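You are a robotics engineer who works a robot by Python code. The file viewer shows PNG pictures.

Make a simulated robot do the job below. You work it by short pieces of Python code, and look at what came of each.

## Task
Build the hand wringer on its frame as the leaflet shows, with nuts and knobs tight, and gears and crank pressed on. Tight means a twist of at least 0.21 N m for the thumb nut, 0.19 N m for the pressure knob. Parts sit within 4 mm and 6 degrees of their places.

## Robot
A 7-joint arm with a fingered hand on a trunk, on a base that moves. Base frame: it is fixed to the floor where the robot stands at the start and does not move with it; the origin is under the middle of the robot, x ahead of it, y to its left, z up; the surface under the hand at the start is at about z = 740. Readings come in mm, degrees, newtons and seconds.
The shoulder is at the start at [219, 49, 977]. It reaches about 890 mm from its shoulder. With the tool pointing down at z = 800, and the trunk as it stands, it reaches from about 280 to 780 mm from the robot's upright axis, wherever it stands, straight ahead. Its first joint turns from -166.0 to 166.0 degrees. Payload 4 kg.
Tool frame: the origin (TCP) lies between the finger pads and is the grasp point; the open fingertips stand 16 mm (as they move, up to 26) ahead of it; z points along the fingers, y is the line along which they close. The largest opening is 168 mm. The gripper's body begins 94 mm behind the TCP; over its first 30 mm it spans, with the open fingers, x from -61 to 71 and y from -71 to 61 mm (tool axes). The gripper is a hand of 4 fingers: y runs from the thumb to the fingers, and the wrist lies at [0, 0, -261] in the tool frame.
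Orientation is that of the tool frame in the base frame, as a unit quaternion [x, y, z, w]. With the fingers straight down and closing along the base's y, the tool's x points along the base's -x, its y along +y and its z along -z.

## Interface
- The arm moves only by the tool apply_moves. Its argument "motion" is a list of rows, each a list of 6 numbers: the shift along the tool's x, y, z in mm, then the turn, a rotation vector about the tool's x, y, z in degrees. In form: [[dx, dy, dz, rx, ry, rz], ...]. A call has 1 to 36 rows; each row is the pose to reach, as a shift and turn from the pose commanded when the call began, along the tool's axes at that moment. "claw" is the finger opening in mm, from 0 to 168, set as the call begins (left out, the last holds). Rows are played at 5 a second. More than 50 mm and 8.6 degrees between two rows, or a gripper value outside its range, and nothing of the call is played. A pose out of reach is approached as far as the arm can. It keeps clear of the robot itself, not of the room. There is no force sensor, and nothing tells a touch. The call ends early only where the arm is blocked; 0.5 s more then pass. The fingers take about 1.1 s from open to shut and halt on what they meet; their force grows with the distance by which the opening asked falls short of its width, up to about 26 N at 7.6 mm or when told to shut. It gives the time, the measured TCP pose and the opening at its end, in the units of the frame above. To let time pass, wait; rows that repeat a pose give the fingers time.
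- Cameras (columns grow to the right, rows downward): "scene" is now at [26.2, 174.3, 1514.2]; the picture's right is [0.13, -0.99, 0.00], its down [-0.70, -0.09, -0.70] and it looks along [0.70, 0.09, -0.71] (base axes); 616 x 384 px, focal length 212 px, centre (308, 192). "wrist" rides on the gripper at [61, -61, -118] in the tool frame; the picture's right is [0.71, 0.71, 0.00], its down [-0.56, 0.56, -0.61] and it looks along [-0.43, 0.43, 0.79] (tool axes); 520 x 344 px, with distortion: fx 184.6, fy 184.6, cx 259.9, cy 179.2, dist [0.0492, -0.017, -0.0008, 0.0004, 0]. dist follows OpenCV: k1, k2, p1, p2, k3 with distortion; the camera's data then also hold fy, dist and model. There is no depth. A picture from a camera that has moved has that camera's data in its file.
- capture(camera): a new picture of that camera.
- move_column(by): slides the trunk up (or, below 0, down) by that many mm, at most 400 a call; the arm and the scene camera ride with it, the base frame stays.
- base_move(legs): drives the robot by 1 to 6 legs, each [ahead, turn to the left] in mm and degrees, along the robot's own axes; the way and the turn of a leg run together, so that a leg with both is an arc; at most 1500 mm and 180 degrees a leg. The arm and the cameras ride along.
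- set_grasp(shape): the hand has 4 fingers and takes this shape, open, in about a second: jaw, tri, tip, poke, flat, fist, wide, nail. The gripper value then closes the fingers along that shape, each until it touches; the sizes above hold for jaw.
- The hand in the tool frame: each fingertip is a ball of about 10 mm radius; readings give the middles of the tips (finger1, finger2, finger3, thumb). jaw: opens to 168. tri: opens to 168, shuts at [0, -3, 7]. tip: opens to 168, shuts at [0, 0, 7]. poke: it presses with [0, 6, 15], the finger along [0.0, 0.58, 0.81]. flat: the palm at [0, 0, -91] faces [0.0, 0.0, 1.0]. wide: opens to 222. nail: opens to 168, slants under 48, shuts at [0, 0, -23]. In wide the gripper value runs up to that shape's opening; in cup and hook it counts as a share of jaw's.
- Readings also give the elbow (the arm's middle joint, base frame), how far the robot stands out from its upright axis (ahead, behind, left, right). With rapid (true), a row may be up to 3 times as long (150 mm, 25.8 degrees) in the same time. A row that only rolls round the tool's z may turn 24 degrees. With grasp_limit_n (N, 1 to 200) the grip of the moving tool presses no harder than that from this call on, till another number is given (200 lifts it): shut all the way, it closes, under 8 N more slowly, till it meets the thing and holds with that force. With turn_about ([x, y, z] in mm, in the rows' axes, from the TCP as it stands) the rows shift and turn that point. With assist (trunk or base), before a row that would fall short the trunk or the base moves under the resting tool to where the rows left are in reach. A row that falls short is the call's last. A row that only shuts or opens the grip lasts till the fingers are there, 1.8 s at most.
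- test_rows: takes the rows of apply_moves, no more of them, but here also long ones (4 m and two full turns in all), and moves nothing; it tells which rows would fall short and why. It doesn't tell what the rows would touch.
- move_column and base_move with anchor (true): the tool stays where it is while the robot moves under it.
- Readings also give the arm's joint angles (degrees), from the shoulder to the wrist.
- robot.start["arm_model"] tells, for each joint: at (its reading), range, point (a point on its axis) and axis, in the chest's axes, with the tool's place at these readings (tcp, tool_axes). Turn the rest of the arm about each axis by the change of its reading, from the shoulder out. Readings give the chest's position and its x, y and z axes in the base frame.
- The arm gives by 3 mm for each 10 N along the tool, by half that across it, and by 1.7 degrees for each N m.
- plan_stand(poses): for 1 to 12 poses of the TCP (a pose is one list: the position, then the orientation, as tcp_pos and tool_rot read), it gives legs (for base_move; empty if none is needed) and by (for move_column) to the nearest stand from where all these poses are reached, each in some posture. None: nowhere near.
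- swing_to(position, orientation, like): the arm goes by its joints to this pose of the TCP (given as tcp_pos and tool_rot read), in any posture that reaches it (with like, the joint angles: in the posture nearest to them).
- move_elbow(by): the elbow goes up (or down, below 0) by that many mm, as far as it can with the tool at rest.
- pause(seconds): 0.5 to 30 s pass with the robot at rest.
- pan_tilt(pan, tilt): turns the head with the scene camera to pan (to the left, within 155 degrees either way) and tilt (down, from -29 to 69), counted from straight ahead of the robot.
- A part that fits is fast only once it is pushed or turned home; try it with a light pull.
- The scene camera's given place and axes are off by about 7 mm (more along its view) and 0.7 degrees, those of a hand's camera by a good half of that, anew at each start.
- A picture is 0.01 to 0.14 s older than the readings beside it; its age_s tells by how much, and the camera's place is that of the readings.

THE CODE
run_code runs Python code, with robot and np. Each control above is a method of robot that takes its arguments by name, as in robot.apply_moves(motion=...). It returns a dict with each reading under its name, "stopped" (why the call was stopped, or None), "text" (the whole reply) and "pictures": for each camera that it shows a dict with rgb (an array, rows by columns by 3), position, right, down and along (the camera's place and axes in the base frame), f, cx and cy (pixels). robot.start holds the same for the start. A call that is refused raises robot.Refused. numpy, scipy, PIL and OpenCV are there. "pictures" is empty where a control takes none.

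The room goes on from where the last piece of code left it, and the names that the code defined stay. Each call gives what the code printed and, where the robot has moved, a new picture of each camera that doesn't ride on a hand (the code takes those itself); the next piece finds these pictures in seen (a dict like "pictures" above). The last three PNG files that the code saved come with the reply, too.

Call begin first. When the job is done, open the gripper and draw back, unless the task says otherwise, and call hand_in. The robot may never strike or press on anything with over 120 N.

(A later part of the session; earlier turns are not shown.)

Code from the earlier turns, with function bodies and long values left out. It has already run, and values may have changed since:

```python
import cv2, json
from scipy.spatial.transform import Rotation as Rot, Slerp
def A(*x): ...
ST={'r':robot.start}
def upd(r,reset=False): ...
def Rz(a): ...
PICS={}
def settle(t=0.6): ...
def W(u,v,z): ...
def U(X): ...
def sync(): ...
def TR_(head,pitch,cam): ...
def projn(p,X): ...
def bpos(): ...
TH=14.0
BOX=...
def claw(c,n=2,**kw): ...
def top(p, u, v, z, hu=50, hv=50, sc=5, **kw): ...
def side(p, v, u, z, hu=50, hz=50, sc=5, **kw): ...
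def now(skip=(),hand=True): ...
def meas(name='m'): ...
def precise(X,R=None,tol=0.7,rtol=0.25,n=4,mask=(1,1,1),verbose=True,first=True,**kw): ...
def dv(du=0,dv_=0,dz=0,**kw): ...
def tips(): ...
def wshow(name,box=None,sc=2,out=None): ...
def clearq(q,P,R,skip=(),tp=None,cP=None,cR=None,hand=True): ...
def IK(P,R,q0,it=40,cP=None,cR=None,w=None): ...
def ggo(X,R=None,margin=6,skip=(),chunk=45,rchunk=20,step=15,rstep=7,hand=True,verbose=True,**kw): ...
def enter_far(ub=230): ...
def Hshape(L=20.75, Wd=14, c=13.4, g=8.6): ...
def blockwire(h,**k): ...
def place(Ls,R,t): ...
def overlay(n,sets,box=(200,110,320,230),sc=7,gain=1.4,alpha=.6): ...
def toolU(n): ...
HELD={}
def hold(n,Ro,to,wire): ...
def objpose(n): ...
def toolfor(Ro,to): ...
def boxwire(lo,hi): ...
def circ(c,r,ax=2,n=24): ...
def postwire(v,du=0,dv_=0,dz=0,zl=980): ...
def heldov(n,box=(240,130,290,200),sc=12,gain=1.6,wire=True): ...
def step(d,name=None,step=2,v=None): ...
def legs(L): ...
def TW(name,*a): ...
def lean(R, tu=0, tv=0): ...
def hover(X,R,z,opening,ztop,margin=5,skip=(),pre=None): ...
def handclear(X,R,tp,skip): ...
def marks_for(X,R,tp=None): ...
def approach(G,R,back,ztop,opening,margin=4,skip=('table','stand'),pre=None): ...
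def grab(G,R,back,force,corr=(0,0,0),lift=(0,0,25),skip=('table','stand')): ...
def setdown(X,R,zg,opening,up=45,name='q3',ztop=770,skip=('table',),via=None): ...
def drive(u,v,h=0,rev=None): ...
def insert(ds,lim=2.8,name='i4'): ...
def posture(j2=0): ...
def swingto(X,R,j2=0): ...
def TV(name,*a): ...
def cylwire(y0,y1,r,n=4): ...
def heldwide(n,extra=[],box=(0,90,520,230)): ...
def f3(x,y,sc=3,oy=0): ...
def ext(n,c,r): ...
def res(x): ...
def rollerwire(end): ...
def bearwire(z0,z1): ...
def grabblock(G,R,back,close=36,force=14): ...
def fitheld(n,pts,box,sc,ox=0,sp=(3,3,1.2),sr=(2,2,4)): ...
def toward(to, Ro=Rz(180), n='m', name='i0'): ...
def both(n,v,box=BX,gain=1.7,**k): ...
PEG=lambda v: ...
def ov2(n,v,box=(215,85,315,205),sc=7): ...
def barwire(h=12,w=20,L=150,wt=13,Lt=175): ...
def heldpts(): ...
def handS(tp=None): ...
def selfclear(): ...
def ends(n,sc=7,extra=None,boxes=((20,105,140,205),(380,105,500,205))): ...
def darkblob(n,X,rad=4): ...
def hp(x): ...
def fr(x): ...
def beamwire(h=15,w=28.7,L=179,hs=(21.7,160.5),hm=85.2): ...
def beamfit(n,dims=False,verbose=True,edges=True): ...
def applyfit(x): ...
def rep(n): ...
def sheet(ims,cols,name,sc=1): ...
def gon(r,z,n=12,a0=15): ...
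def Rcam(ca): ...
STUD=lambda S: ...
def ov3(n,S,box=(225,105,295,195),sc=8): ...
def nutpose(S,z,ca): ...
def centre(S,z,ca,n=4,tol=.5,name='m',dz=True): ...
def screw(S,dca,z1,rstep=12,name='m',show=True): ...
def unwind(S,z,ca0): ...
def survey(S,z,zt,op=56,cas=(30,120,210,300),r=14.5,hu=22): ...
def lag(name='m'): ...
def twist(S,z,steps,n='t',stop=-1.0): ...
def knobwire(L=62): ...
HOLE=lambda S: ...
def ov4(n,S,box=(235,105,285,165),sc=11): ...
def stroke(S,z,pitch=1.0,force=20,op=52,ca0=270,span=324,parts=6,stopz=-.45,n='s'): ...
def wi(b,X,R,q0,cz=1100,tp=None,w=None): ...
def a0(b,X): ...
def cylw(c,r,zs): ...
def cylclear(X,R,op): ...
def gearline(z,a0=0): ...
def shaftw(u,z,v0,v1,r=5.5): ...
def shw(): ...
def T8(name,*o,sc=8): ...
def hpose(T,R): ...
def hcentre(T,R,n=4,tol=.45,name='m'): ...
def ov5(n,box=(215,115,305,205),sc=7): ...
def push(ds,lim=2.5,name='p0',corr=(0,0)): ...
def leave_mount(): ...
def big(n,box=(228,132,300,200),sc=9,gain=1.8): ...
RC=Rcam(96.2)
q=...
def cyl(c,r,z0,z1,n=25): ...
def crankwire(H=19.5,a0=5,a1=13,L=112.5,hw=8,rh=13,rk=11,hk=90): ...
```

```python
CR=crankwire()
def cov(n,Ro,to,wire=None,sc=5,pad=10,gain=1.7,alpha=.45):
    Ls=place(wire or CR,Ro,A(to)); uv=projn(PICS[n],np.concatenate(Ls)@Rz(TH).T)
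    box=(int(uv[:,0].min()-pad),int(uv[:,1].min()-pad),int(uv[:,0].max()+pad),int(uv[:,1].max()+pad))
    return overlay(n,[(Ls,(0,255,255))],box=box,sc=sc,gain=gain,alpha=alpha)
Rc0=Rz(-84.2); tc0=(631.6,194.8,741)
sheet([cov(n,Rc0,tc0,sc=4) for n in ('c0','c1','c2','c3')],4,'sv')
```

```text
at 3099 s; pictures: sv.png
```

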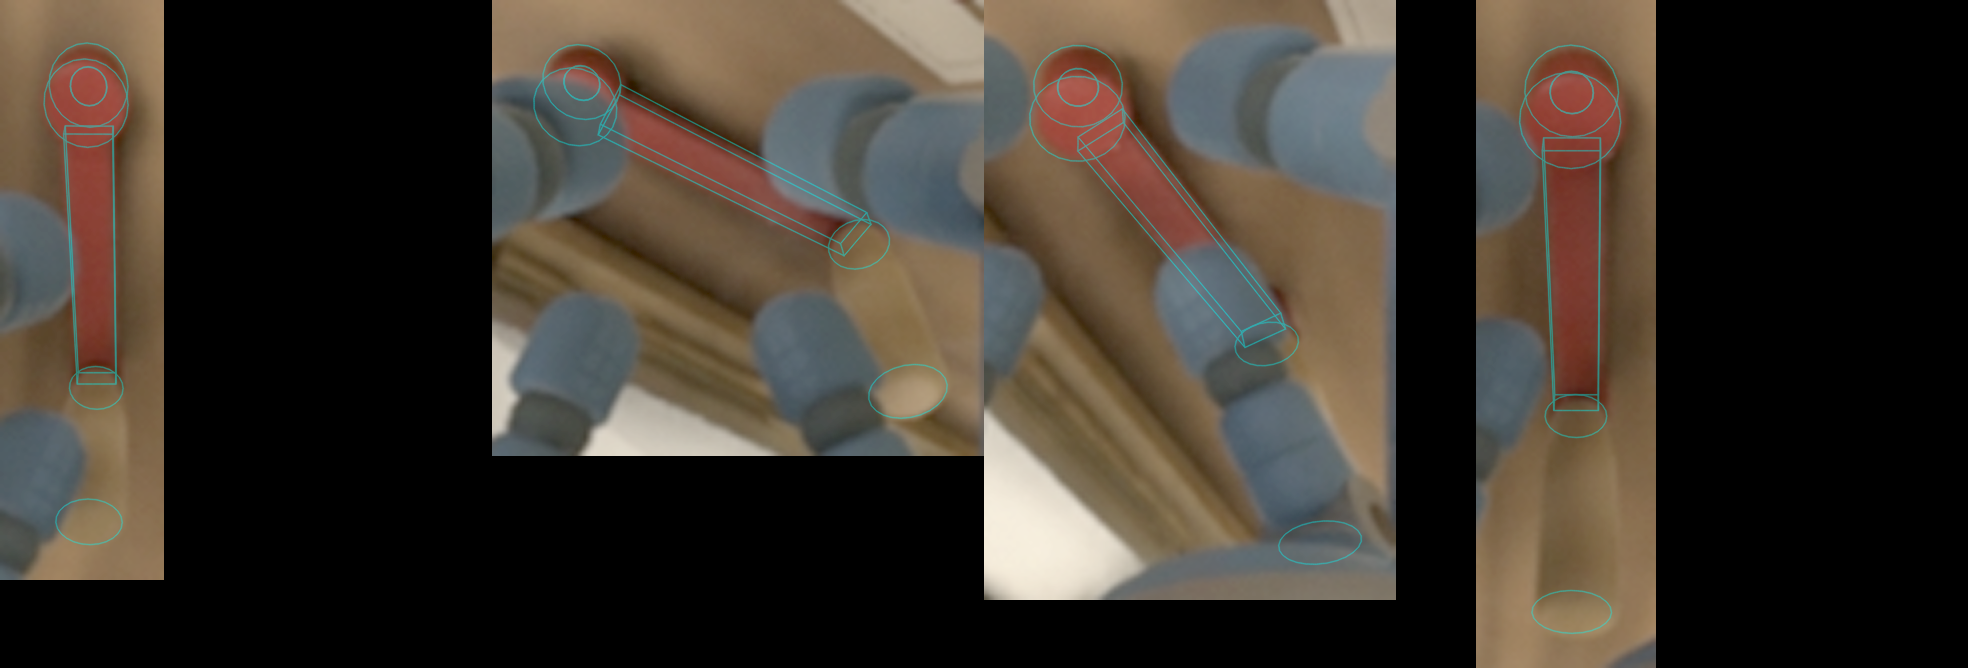

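```python
sheet([cov('c1',Rc0,tc0,sc=6,alpha=0,gain=2.2),cov('c1',Rc0,tc0,sc=6,alpha=.3,gain=2.2)],2,'sv')
print([ (n,U(PICS[n]['position']) if 'position' in PICS[n] else PICS[n].keys()) for n in ('c1','c2','c3')])
print([k for k in PICS if 'cr' in k or 'k' in k][:60])
```

```text
[('c1', array([732.7, 224.4, 979.8])), ('c2', array([683.5, 279.4, 939.2])), ('c3', array([628.7, 275.2, 940.5]))]
['k70', 'k45', 'k25', 'k0', 'k1', 'k2', 'k3']
at 3099 s; pictures: sv.png
```

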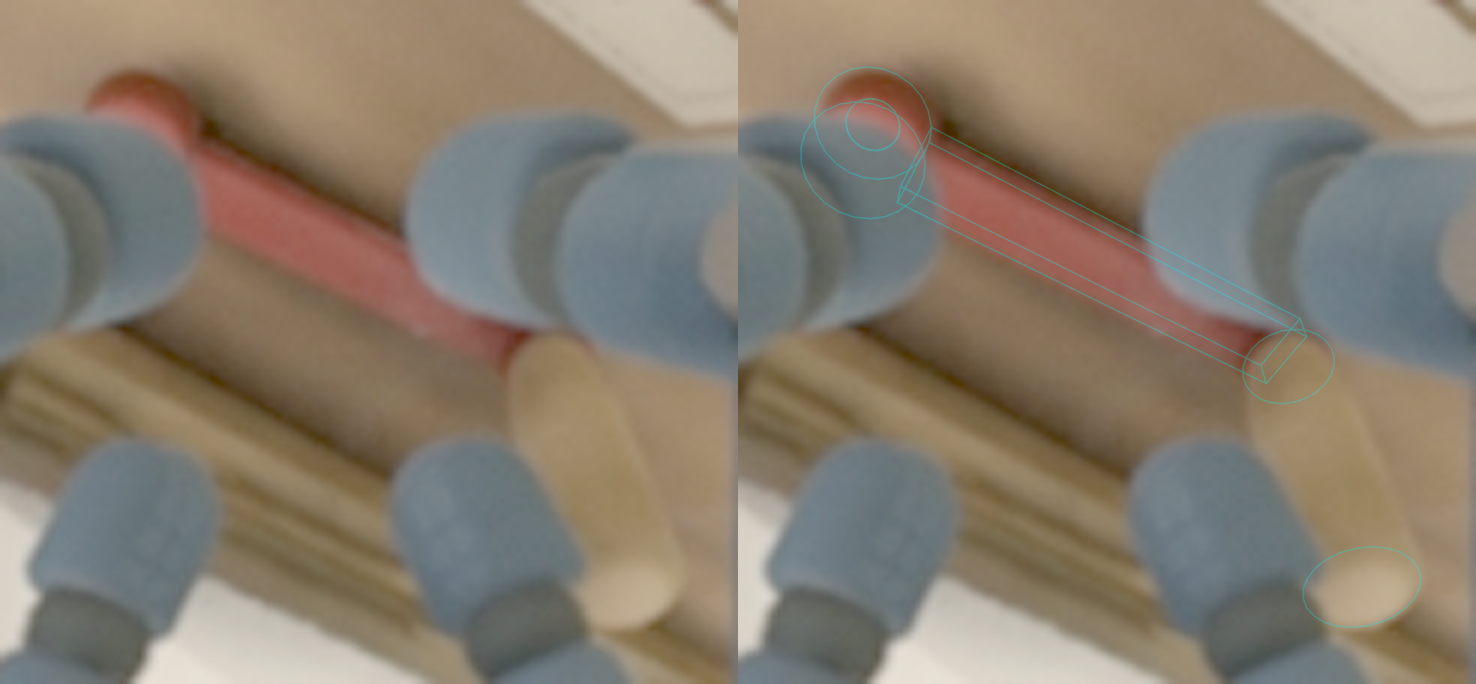

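```python
c=A((638,139,770)); out=[]
for n,p in PICS.items():
    try:
        if p['rgb'].shape[1]!=520: continue
        cp=U(p['position']); d=cp-c; dist=np.linalg.norm(d)
        uv=projn(p,(Rz(TH)@c)[None])[0]
        if (A(p['along'])@(Rz(TH)@(-d)))<=0 or not(20<uv[0]<500 and 10<uv[1]<290): continue
        out.append((abs(d[0])/dist/dist*1000,n,round(dist),np.round(d/dist,2).tolist(),uv.round().tolist()))
    except Exception as e: pass
out.sort(reverse=True)
for o in out[:24]: print(o)
ims=[]
for o in out[:12]:
    im=cov(o[1],Rc0,tc0,sc=3,alpha=.3); cv2.putText(im,o[1],(3,12),0,.45,(255,255,0),1); ims.append(im[:400,:450])
sheet(ims,4,'sv')
```

```text
(np.float64(1.571259192802347), 'c1', 245, [0.39, 0.35, 0.85], [271.0, 156.0])
(np.float64(1.5329684494344957), 'f1', 452, [-0.69, -0.11, 0.71], [282.0, 150.0])
(np.float64(1.444337647159362), 'f2', 432, [-0.62, 0.18, 0.76], [324.0, 172.0])
(np.float64(1.2775568201061211), 'f3', 461, [-0.59, -0.37, 0.72], [233.0, 197.0])
(np.float64(1.225907813649756), 'i4', 427, [-0.52, -0.13, 0.84], [281.0, 157.0])
(np.float64(1.2248354041876668), 'i3', 427, [-0.52, -0.13, 0.84], [281.0, 157.0])
(np.float64(1.0858141184502843), 'l4', 365, [0.4, 0.33, 0.86], [328.0, 232.0])
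(np.float64(1.0137893342619464), 'v210', 479, [-0.49, 0.13, 0.86], [186.0, 126.0])
(np.float64(1.010041814924242), 'w210', 480, [-0.48, 0.13, 0.87], [186.0, 125.0])
(np.float64(0.9558090363907318), 'd2', 539, [0.51, 0.14, 0.85], [306.0, 233.0])
(np.float64(0.9457900208817736), 'l11', 297, [0.28, 0.64, 0.71], [447.0, 159.0])
(np.float64(0.9453274259920825), 'l10', 320, [0.3, 0.6, 0.74], [427.0, 183.0])
(np.float64(0.9452274174712492), 'p8', 486, [-0.46, -0.84, 0.29], [203.0, 147.0])
(np.float64(0.9444482589111999), 'l5', 369, [0.35, 0.51, 0.78], [393.0, 209.0])
(np.float64(0.9390335231436865), 'l3', 395, [0.37, 0.48, 0.79], [369.0, 233.0])
(np.float64(0.9330709952108829), 'j1', 516, [-0.48, 0.17, 0.86], [227.0, 135.0])
(np.float64(0.9304506986033274), 'h4', 489, [-0.46, 0.22, 0.86], [216.0, 145.0])
(np.float64(0.9202933838334837), 's2', 474, [-0.44, -0.18, 0.88], [348.0, 100.0])
(np.float64(0.9109064753136034), 's1', 494, [-0.45, -0.28, 0.85], [315.0, 144.0])
(np.float64(0.9024973793251193), 'c2', 225, [0.2, 0.63, 0.75], [285.0, 186.0])
(np.float64(0.901943778383912), 'j0', 498, [-0.45, -0.11, 0.89], [280.0, 141.0])
(np.float64(0.8934965810559494), 'm3', 501, [-0.45, -0.84, 0.3], [200.0, 145.0])
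(np.float64(0.8558670594989335), 'f0', 512, [-0.44, 0.0, 0.9], [259.0, 139.0])
(np.float64(0.8306893901338955), 'm4', 491, [-0.41, -0.87, 0.28], [204.0, 136.0])
at 3099 s; pictures: sv.png
```

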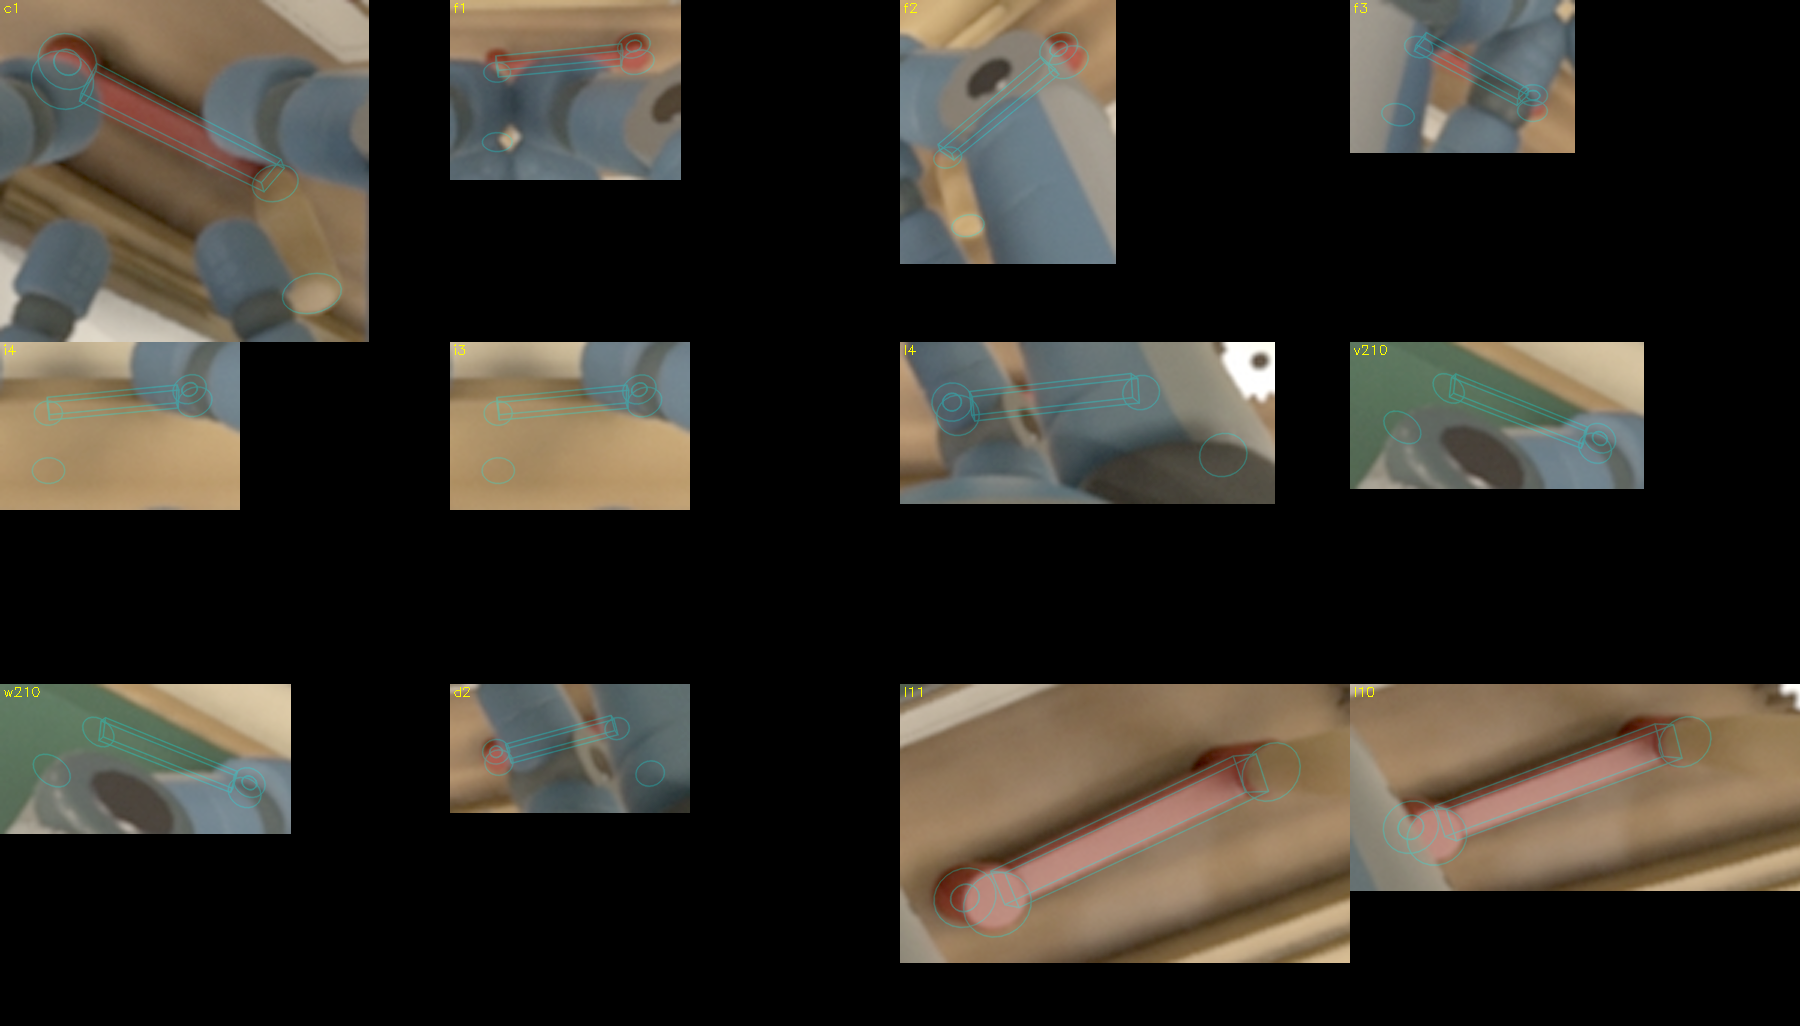

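```python
sheet([side(n,241,545,800,70,80,4,gain=2) for n in ('c0','c1','c2')],3,'sv')
claw(50,n=3)
print(now(('crank',)))
q=A(ST['r']['joint angles']); RC=Rcam(95.8)
for X in [(633,181,800),(633,181,780),(633,181,758)]:
    q,e=IK(W(*X),RC,q,100); c=sorted(clearq(q,W(*X),RC,('table','crank'),None).items(),key=lambda t:t[1][0]); print(X,q.round(),'e %.1f'%e,c[:7])
```

```text
clear [('footL', (26, 'tip', 0)), ('upL', (43, 'fing', 0)), ('crankh', (45, 'tip', 0)), ('roller1', (48, 'fing', 0))] q [ -6.   8.  21. 133.   0.  26.  37.] ikerr 0.0
(26, [('footL', (26, 'tip', 0)), ('upL', (43, 'fing', 0)), ('crankh', (45, 'tip', 0))])
(633, 181, 800) [ -5.   9.  25. 134.   0.  21.  36.] e 0.0 [('footL', (11, 'fing')), ('base', (27, 'tip')), ('upL', (37, 'fing')), ('crankh', (41, 'fing')), ('knobL', (42, 'fore')), ('beamF', (45, 'fore')), ('roller1', (46, 'fing'))]
(633, 181, 780) [ -5.   9.  29. 134.   0.  17.  36.] e 0.0 [('footL', (9, 'fing')), ('base', (15, 'tip')), ('upL', (37, 'fing')), ('beamF', (38, 'fore')), ('knobL', (39, 'fore')), ('crankh', (40, 'fing')), ('stand', (40, 'tip'))]
(633, 181, 758) [ -5.   9.  34. 133.   0.  13.  36.] e 0.0 [('base', (6, 'tip')), ('footL', (9, 'fing')), ('stand', (30, 'tip')), ('leaf', (31, 'tip')), ('beamF', (34, 'fore')), ('upL', (37, 'fing')), ('knobL', (39, 'fore'))]
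at 3100 s; pictures: scene, sv.png
```

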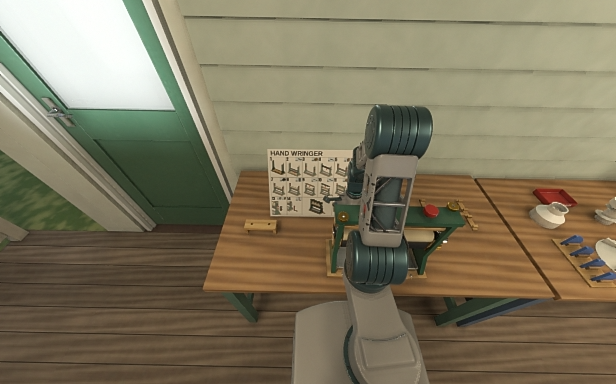

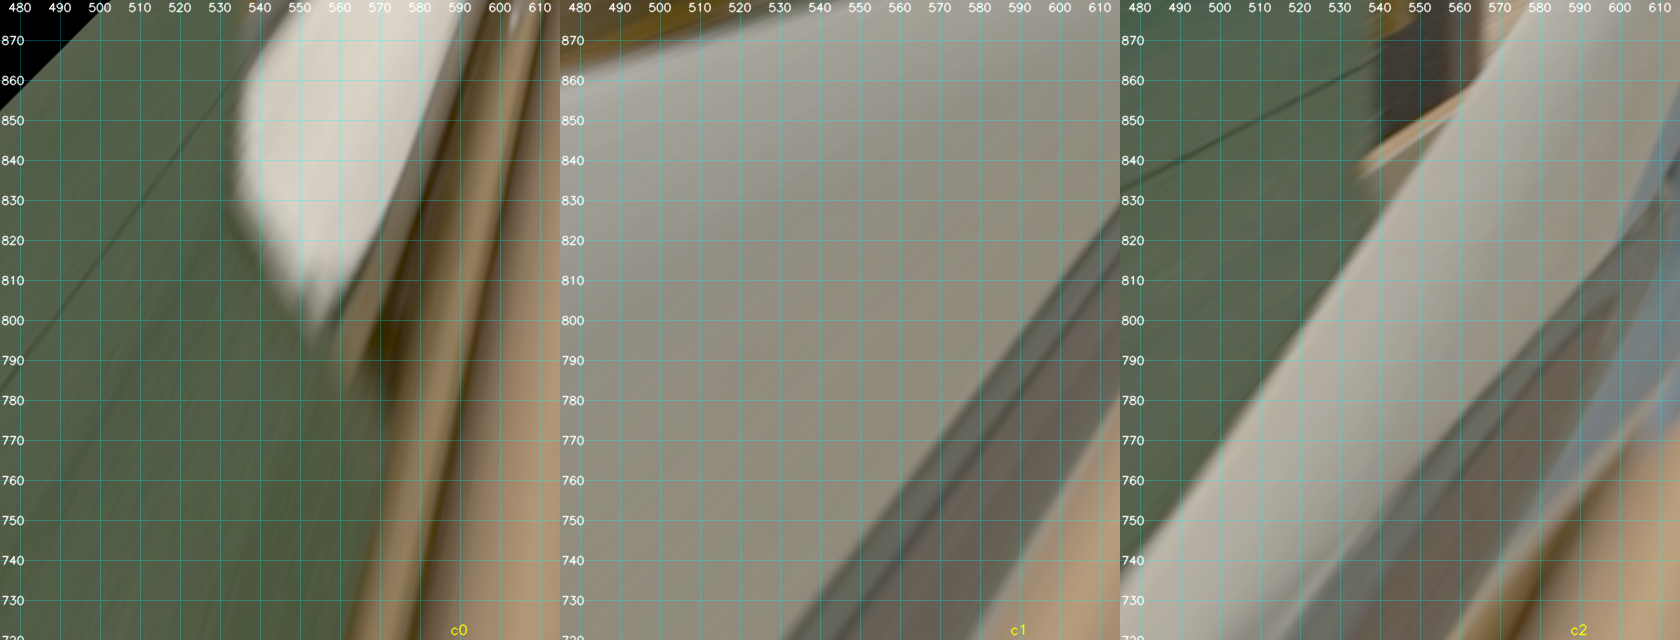

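```python
BOX.pop('crank'); 
ggo((633.3,181,790),RC,margin=5,step=10); precise((633.3,181,784),RC,n=3,tol=.5)
sheet([top('m',634,175,760.5,45,50,6,gain=1.7),cov('m',Rc0,tc0,sc=3)],2,'sv'); print(tips())
```

```text
clear [('footL', (8, 'fing', 0)), ('base', (20, 'tip', 0)), ('table', (30, 'tip', 0)), ('upL', (37, 'fing', 0))] q [ -5.   9.  28. 134.   0.  19.  36.] ikerr 0.0
at [633.  180.6 784.4] err [-0.3 -0.4  0.4] rot [-0.19, 0.1, 0.18] iters 0 cmd off [0. 0. 0.]
[[654.4 207.4 776.7]
 [658.8 158.8 777. ]
 [611.9 153.5 778.1]
 [605.8 202.7 777.9]]
at 3102 s; pictures: scene, sv.png
```

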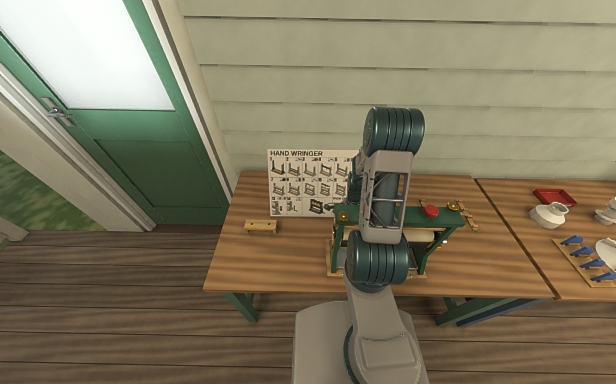

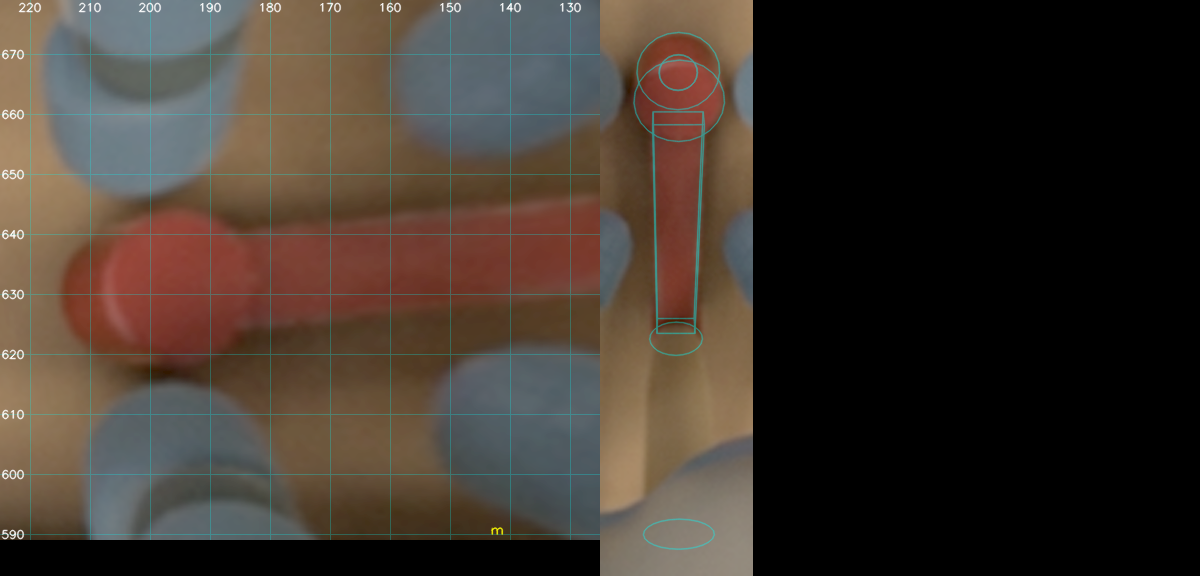

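```python
RC=Rcam(96.2); Rc0=Rz(-83.8); tc0=(631.2,194.8,741)
dv(0,0,-16,step=6,quiet=True); precise((632.7,180.9,767),RC,n=3,first=False,tol=.5)
dv(0,0,-8.3,step=3,quiet=True); Pm,Rm=meas('q0'); print(U(Pm),U(Pm-ST['P']),tips())
r=claw(0,n=5,grasp_limit_n=20); print(r['grip_width'],r['fingertips']); Pm,Rm=meas('q1'); print(U(Pm),U(Pm-ST['P']))
CR=crankwire(a0=6,a1=14.5,rh=12.7)
hold('q1',Rc0,tc0,CR); print(HELD['t'])
sheet([cov('q0',Rc0,tc0,sc=4,alpha=.3)[:700],cov('q1',Rc0,tc0,sc=4,alpha=.3)[:700],big('q0',box=(215,115,305,215),sc=6),big('q1',box=(215,115,305,215),sc=6)],4,'sv')
```

```text
at [631.6 179.5 766.7] err [-1.1 -1.4 -0.3] rot [0.4, -0.31, -0.26] iters 2 cmd off [-1.   0.6 -1.1]
[632.  182.1 758.5] [0.3 0.6 0.9] [[652.9 210.1 750.9]
 [657.2 161.5 750.8]
 [610.4 156.3 751.3]
 [604.3 205.4 751.5]]
32.6 [[26.0, 0.4, 6.4], [-0.6, 22.6, 6.5], [-19.4, 0.3, 5.7], [0.4, -24.4, 4.6]]
[632.  182.3 758.3] [0.3 0.8 0.8]
[ 9.1 -8.6 17.4]
at 3109 s; pictures: scene
```

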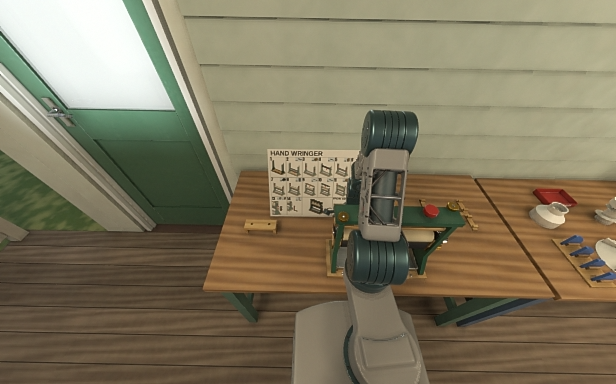

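```python
B_=(220,120,305,250)
def hv(n,box=B_,sc=6,alpha=.3):
    Ro,to=objpose(n); return overlay(n,[(place(HELD['wire'],Ro,to),(0,255,255))],box=box,sc=sc,gain=1.7,alpha=alpha)
sheet([overlay('q0',[(place(CR,Rc0,A(tc0)),(0,255,255))],box=B_,sc=6,gain=1.7,alpha=.3),hv('q1')],2,'sv2')
```

```text
at 3109 s; pictures: sv2.png
```

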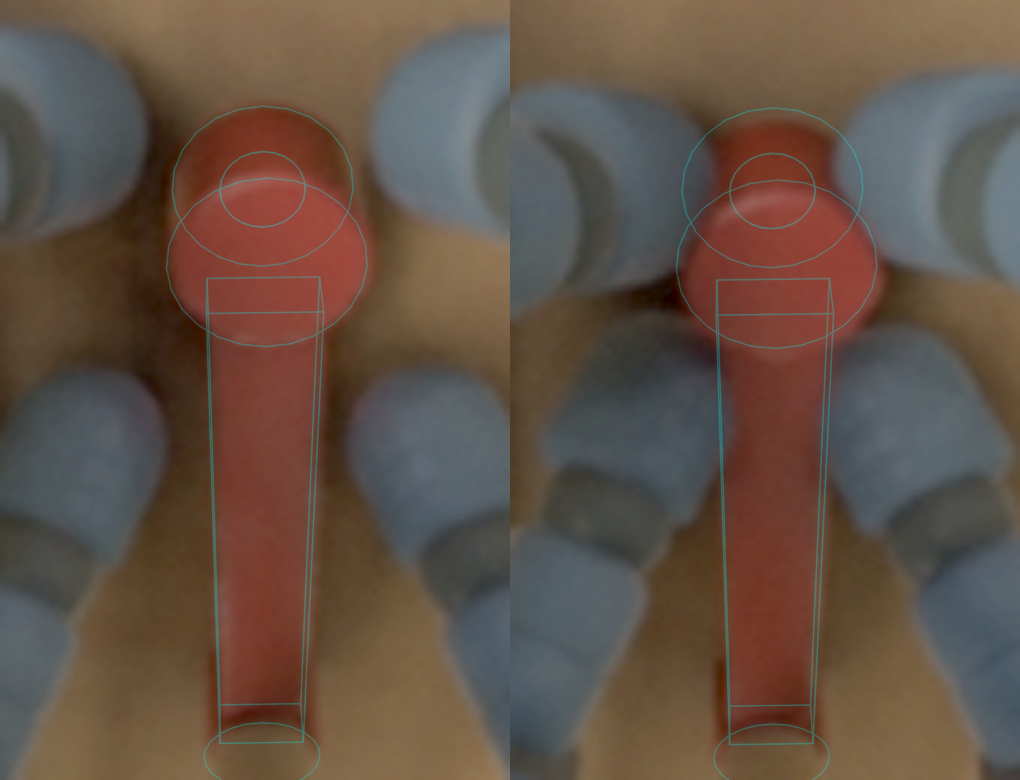

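```python
hold('q1',Rz(-84),(631.7,193.3,741),CR); print(HELD['t'])
dv(0,0,12,step=3,quiet=True); meas('q2'); print(ST['r']['grip_width'],ST['r']['fingertips'])
settle(1.5); meas('q3'); print(ST['r']['grip_width'],ST['r']['fingertips'])
B_=(220,120,305,290)
sheet([hv('q1',B_,5),hv('q2',B_,5),hv('q3',B_,5)],3,'sv')
```

```text
[ 8.2 -7.2 17.4]
32.3 [[26.0, 0.4, 6.4], [-0.3, 21.5, 6.0], [-19.4, 0.3, 5.7], [0.2, -23.7, 5.5]]
32.4 [[26.0, 0.4, 6.4], [-0.2, 22.2, 4.0], [-19.4, 0.3, 5.7], [0.2, -23.7, 5.5]]
at 3113 s; pictures: scene, sv.png
```

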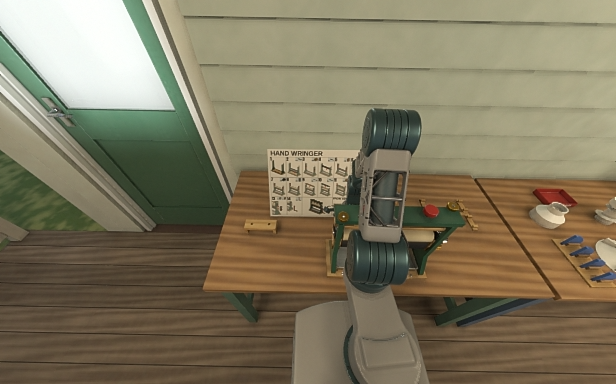

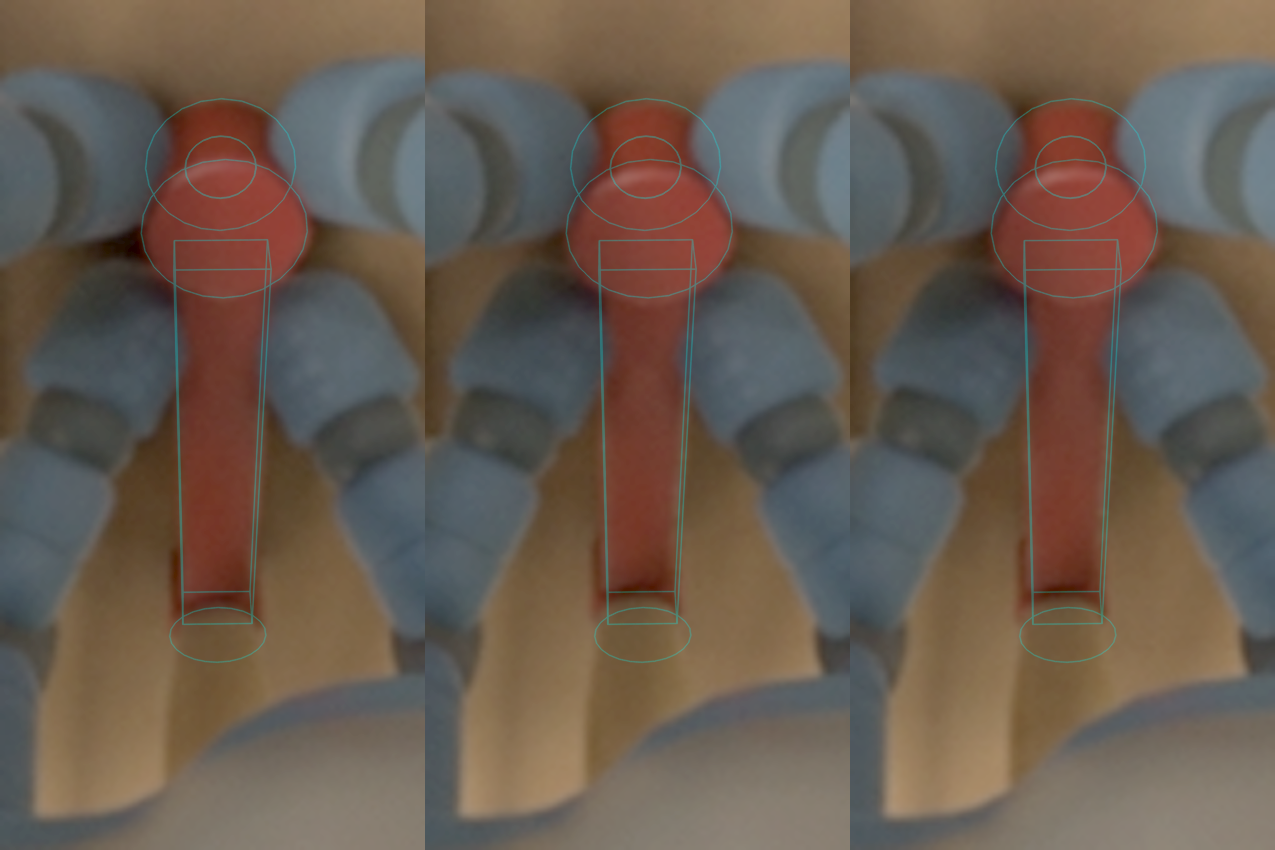

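```python
BOX.pop('crankh'); HELD['chk']=True
ggo((640,181,810),RC,margin=5,step=7,verbose=False)
ggo((655,181,900),RC,margin=15,step=12,verbose=False)
meas('q3'); print(ST['r']['grip_width'],ST['r']['fingertips']); a=hv('q3',B_,5)
ggo((665,181,1050),RC,margin=15,step=15,chunk=80,verbose=False)
ggo((665,181,1140),RC,margin=15,step=15,chunk=80)
meas('q4'); print(ST['r']['grip_width'],ST['r']['fingertips'])
sheet([a,hv('q4',B_,5)],2,'sv')
```

```text
32.3 [[25.7, -0.3, 4.9], [0.0, 21.2, 5.1], [-19.4, 0.3, 5.7], [0.2, -23.7, 5.5]]
clear [('nutL', (52, 'shoulder', 0)), ('beamF', (57, 'link1', 0)), ('upL', (65, 'link1', 0)), ('studL', (65, 'shoulder', 0))] q [-4.  6. -3. 91.  3. 92. 34.] ikerr 0.1
31.3 [[25.7, -0.3, 4.9], [0.0, 21.2, 5.1], [-19.4, 0.3, 5.7], [0.0, -22.9, 6.9]]
at 3125 s; pictures: scene, sv.png
```

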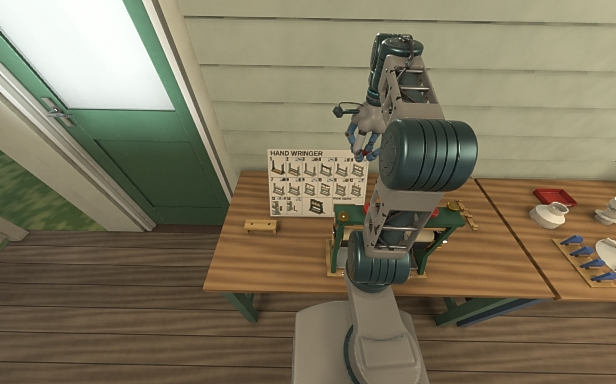

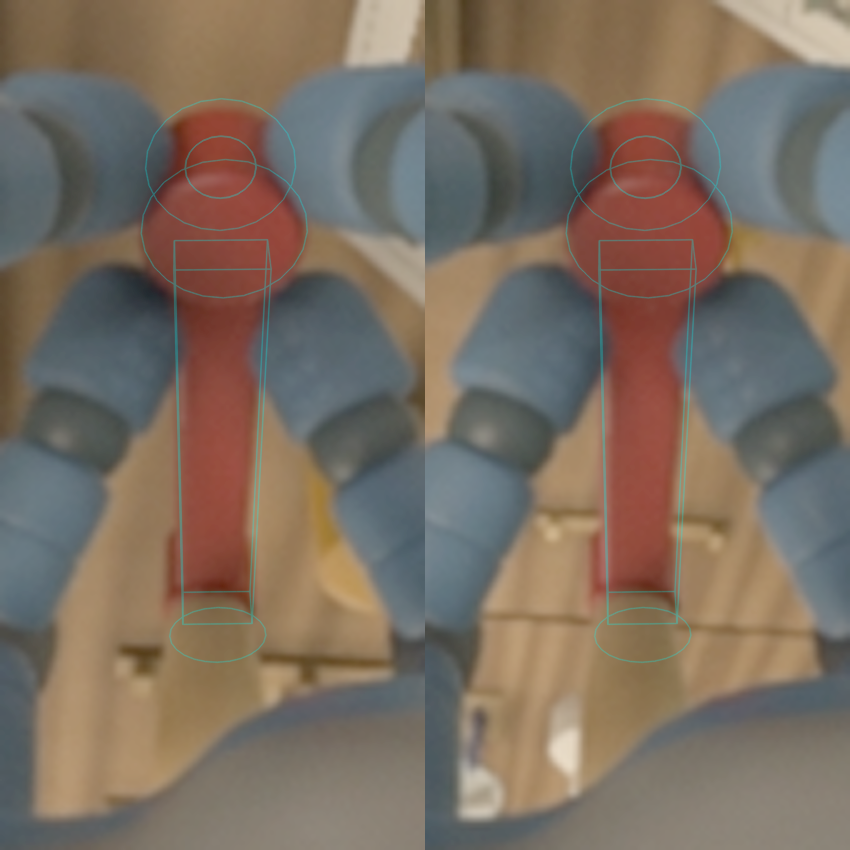

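```python
r=claw(0,n=4,grasp_limit_n=26); meas('q5'); print(ST['r']['grip_width'],ST['r']['fingertips']); a=hv('q5',B_,5)
u0,v0,h0=bpos()
ggo((u0+470,v0,1150),TR_(h0,88,96),margin=15,step=12,chunk=80)
r=upd(robot.base_move(legs=[[float(30-u0),0]]),True); sync(); print(bpos(),r['stopped'])
meas('q6'); print(ST['r']['grip_width'],ST['r']['fingertips'])
sheet([a,hv('q6',B_,5)],2,'sv')
```

```text
31.8 [[25.7, -0.3, 4.9], [0.0, 21.2, 5.1], [-18.1, 0.1, 6.1], [-0.6, -23.2, 5.2]]
clear [('nutL', (51, 'shoulder', 0)), ('beamF', (57, 'link1', 0)), ('studL', (63, 'shoulder', 0)), ('upL', (65, 'link1', 0))] q [ -4.   7. -18. 104.   1.  92.  36.] ikerr 0.1
t 3131.4 tcp [ 441.8  294.6 1148.6] err [-1.1  0.1 -0.4] rot err 0.1 grip 32.0 J [-4.3, 8.9, -18.4, 104.4, -2.8, 92.0, 37.7] 
(np.float64(29.76852433798424), np.float64(176.85159020698356), 0.5) None
32.0 [[25.7, -0.3, 4.9], [0.0, 21.2, 5.1], [-17.8, 0.6, 6.6], [-0.1, -22.0, 4.8]]
at 3132 s; pictures: scene, sv.png
```

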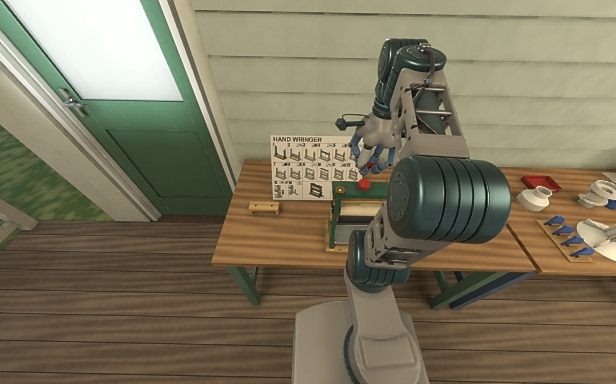

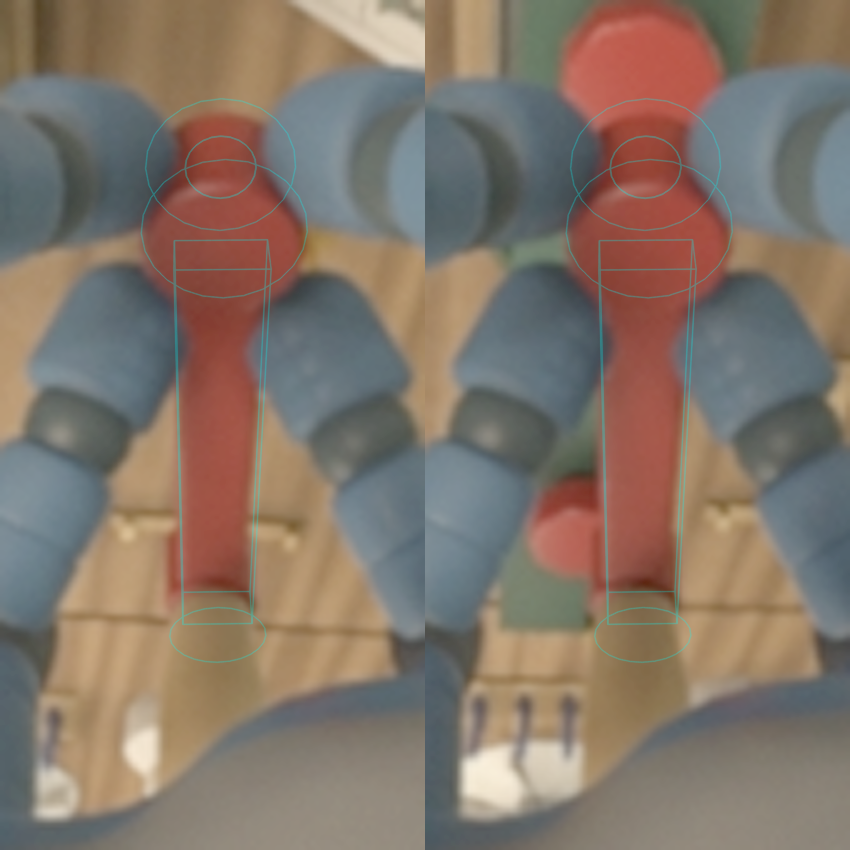

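```python
def prof(n,x0,x1,y0,y1): 
    im=PICS[n]['rgb'][y0:y1,x0:x1].astype(float).mean(1); return im
sheet([big(n,box=(245,132,283,185),sc=9,gain=1.5) for n in ('q1','q3','q5','q6')]+[big(n,box=(245,215,283,268),sc=9,gain=1.5) for n in ('q1','q3','q5','q6')],4,'sv')
p=PICS['q6']; P_,R_=toolU('q6')
def pj(X,dx,dz,th,n='q6'):
    P_,R_=toolU(n); Ro=R_@HELD['R']; to=P_+R_@HELD['t']
    Y=(Rot.from_rotvec([0,np.radians(th),0]).as_matrix()@(A(X)-A((0,0,10))).T).T+A((dx,0,10+dz))
    return projn(PICS[n],(Y@Ro.T+to)@Rz(TH).T)
X=[(-12.7,0,0),(-12.7,0,19.5),(12.7,0,19.5),(112.5-9,0,17)]
b0=pj(X,0,0,0); print(b0[:,1])
for d in [(1,0,0),(0,1,0),(0,0,1)]: print(d,(pj(X,*d)-b0)[:,1].tolist())
```

```text
[139.3 151.4 179.1 241.7]
(1, 0, 0) [1.1448623649783656, 1.2154207252995377, 0.9700295420236387, 0.5213732757637501]
(0, 1, 0) [0.5623435088525071, 0.6968870754883483, 0.7673895445227288, 0.8003446615580572]
(0, 0, 1) [-0.07374489834975861, 0.3575727673444362, -0.010665454652496464, -1.3748801475711048]
at 3132 s; pictures: sv.png
```

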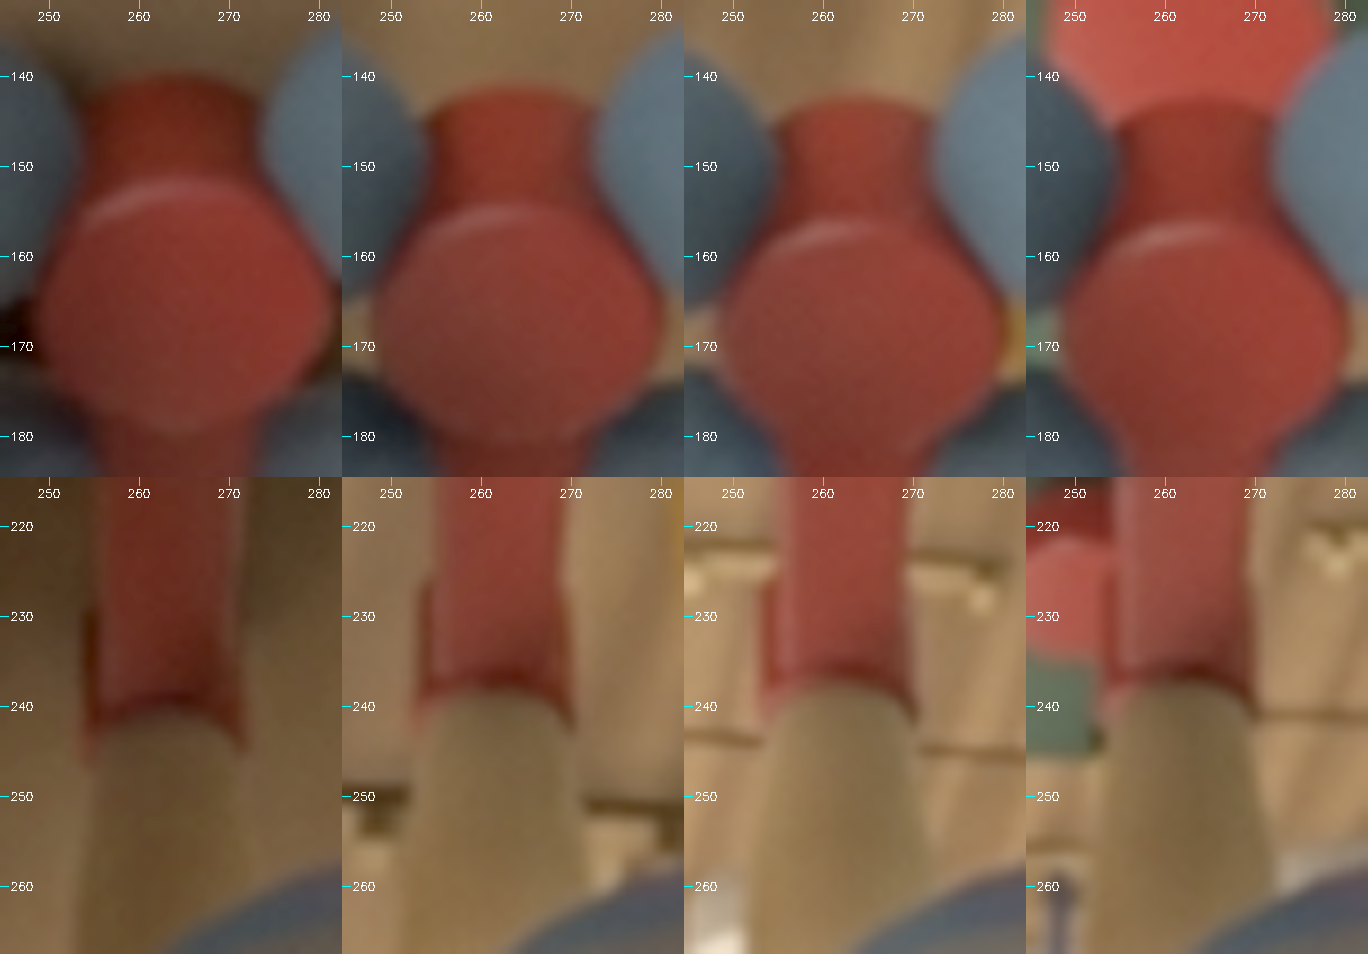

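```python
H0=dict(HELD)
def adj(dx,dy,dz,th,yaw=0,roll=0):
    Rl=Rot.from_rotvec(np.radians([roll,th,yaw])).as_matrix(); tl=A((dx,dy,10+dz))-Rl@A((0,0,10))
    HELD['R']=H0['R']@Rl; HELD['t']=H0['t']+H0['R']@tl
adj(2.3,-.6,.7,4,yaw=-.3)
a=hv('q6',B_,5)
u0,v0,h0=bpos()
upd(robot.base_move(legs=[[0,float(-90-h0)]]),True); sync(); meas('q7'); print(bpos(),ST['r']['grip_width'],ST['r']['fingertips'])
sheet([a,hv('q7',B_,5)],2,'sv')
```

```text
t 3137.5 tcp [ 103.5 -273.4 1146.9] err [-0.1 -1.2 -1.3] rot err 0.0 grip 31.1 J [-4.9, 10.7, -18.5, 104.7, -6.0, 91.8, 39.6] 
(np.float64(34.49539062013613), np.float64(180.92917958683233), -89.4) 31.1 [[25.7, -0.3, 4.9], [0.0, 21.2, 5.1], [-17.5, 0.3, 5.3], [-0.1, -22.0, 4.8]]
at 3138 s; pictures: scene, sv.png
```

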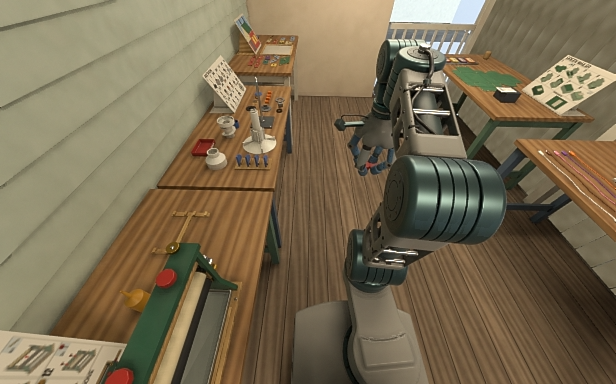

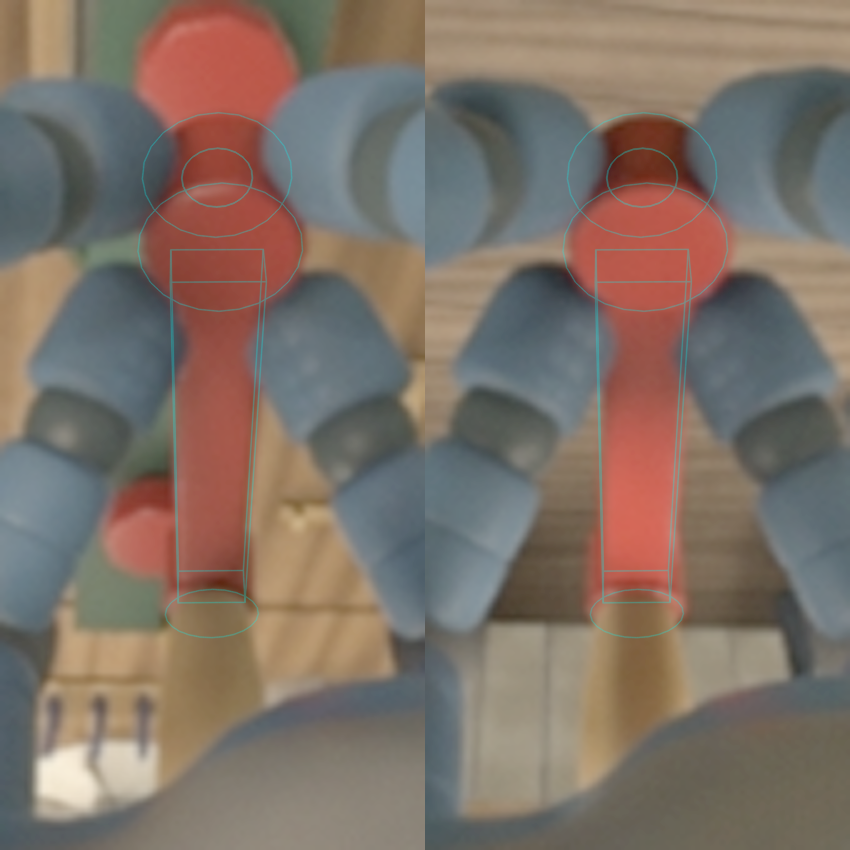

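```python
drive(30,-790,0,rev=False)
meas('q8'); print(bpos(),ST['r']['grip_width'],ST['r']['fingertips'],U(ST['P']))
sheet([hv('q7',B_,5),hv('q8',B_,5)],2,'sv')
q=A(ST['r']['joint angles']); u0,v0,h0=bpos()
print(BOX.keys())
```

```text
t 3153.1 tcp [ 668.1 -632.6 1145.2] err [-0.2  1.4 -1. ] rot err 0.0 grip 31.6 J [-5.3, 11.6, -18.4, 104.9, -7.4, 91.5, 40.6] 
stand [  27.1 -775.3    0.1]
(np.float64(27.145098301763433), np.float64(-775.2966165527795), 0.09999999999999964) 31.6 [[23.9, 0.1, 4.4], [0.0, 21.2, 5.1], [-17.5, 0.3, 5.3], [-0.1, -22.0, 4.8]] [ 495.1 -776.8 1146.2]
dict_keys(['upL', 'upR', 'table', 'wall', 'oil', 'knobs', 'studL', 'studR', 'footL', 'footR', 'base', 'rib1', 'stand', 'rib2', 'roller1', 'shaft1', 'rack', 'roller2', 'shaft2', 'stackL', 'stackR', 'sprL', 'sprR', 'barF', 'beamF', 'nutL', 'nutR', 'knobL', 'knobR', 'spout', 'agit', 'agitb', 'fins', 'pot', 'gearU', 'gearL'])
at 3154 s; pictures: scene, sv.png
```

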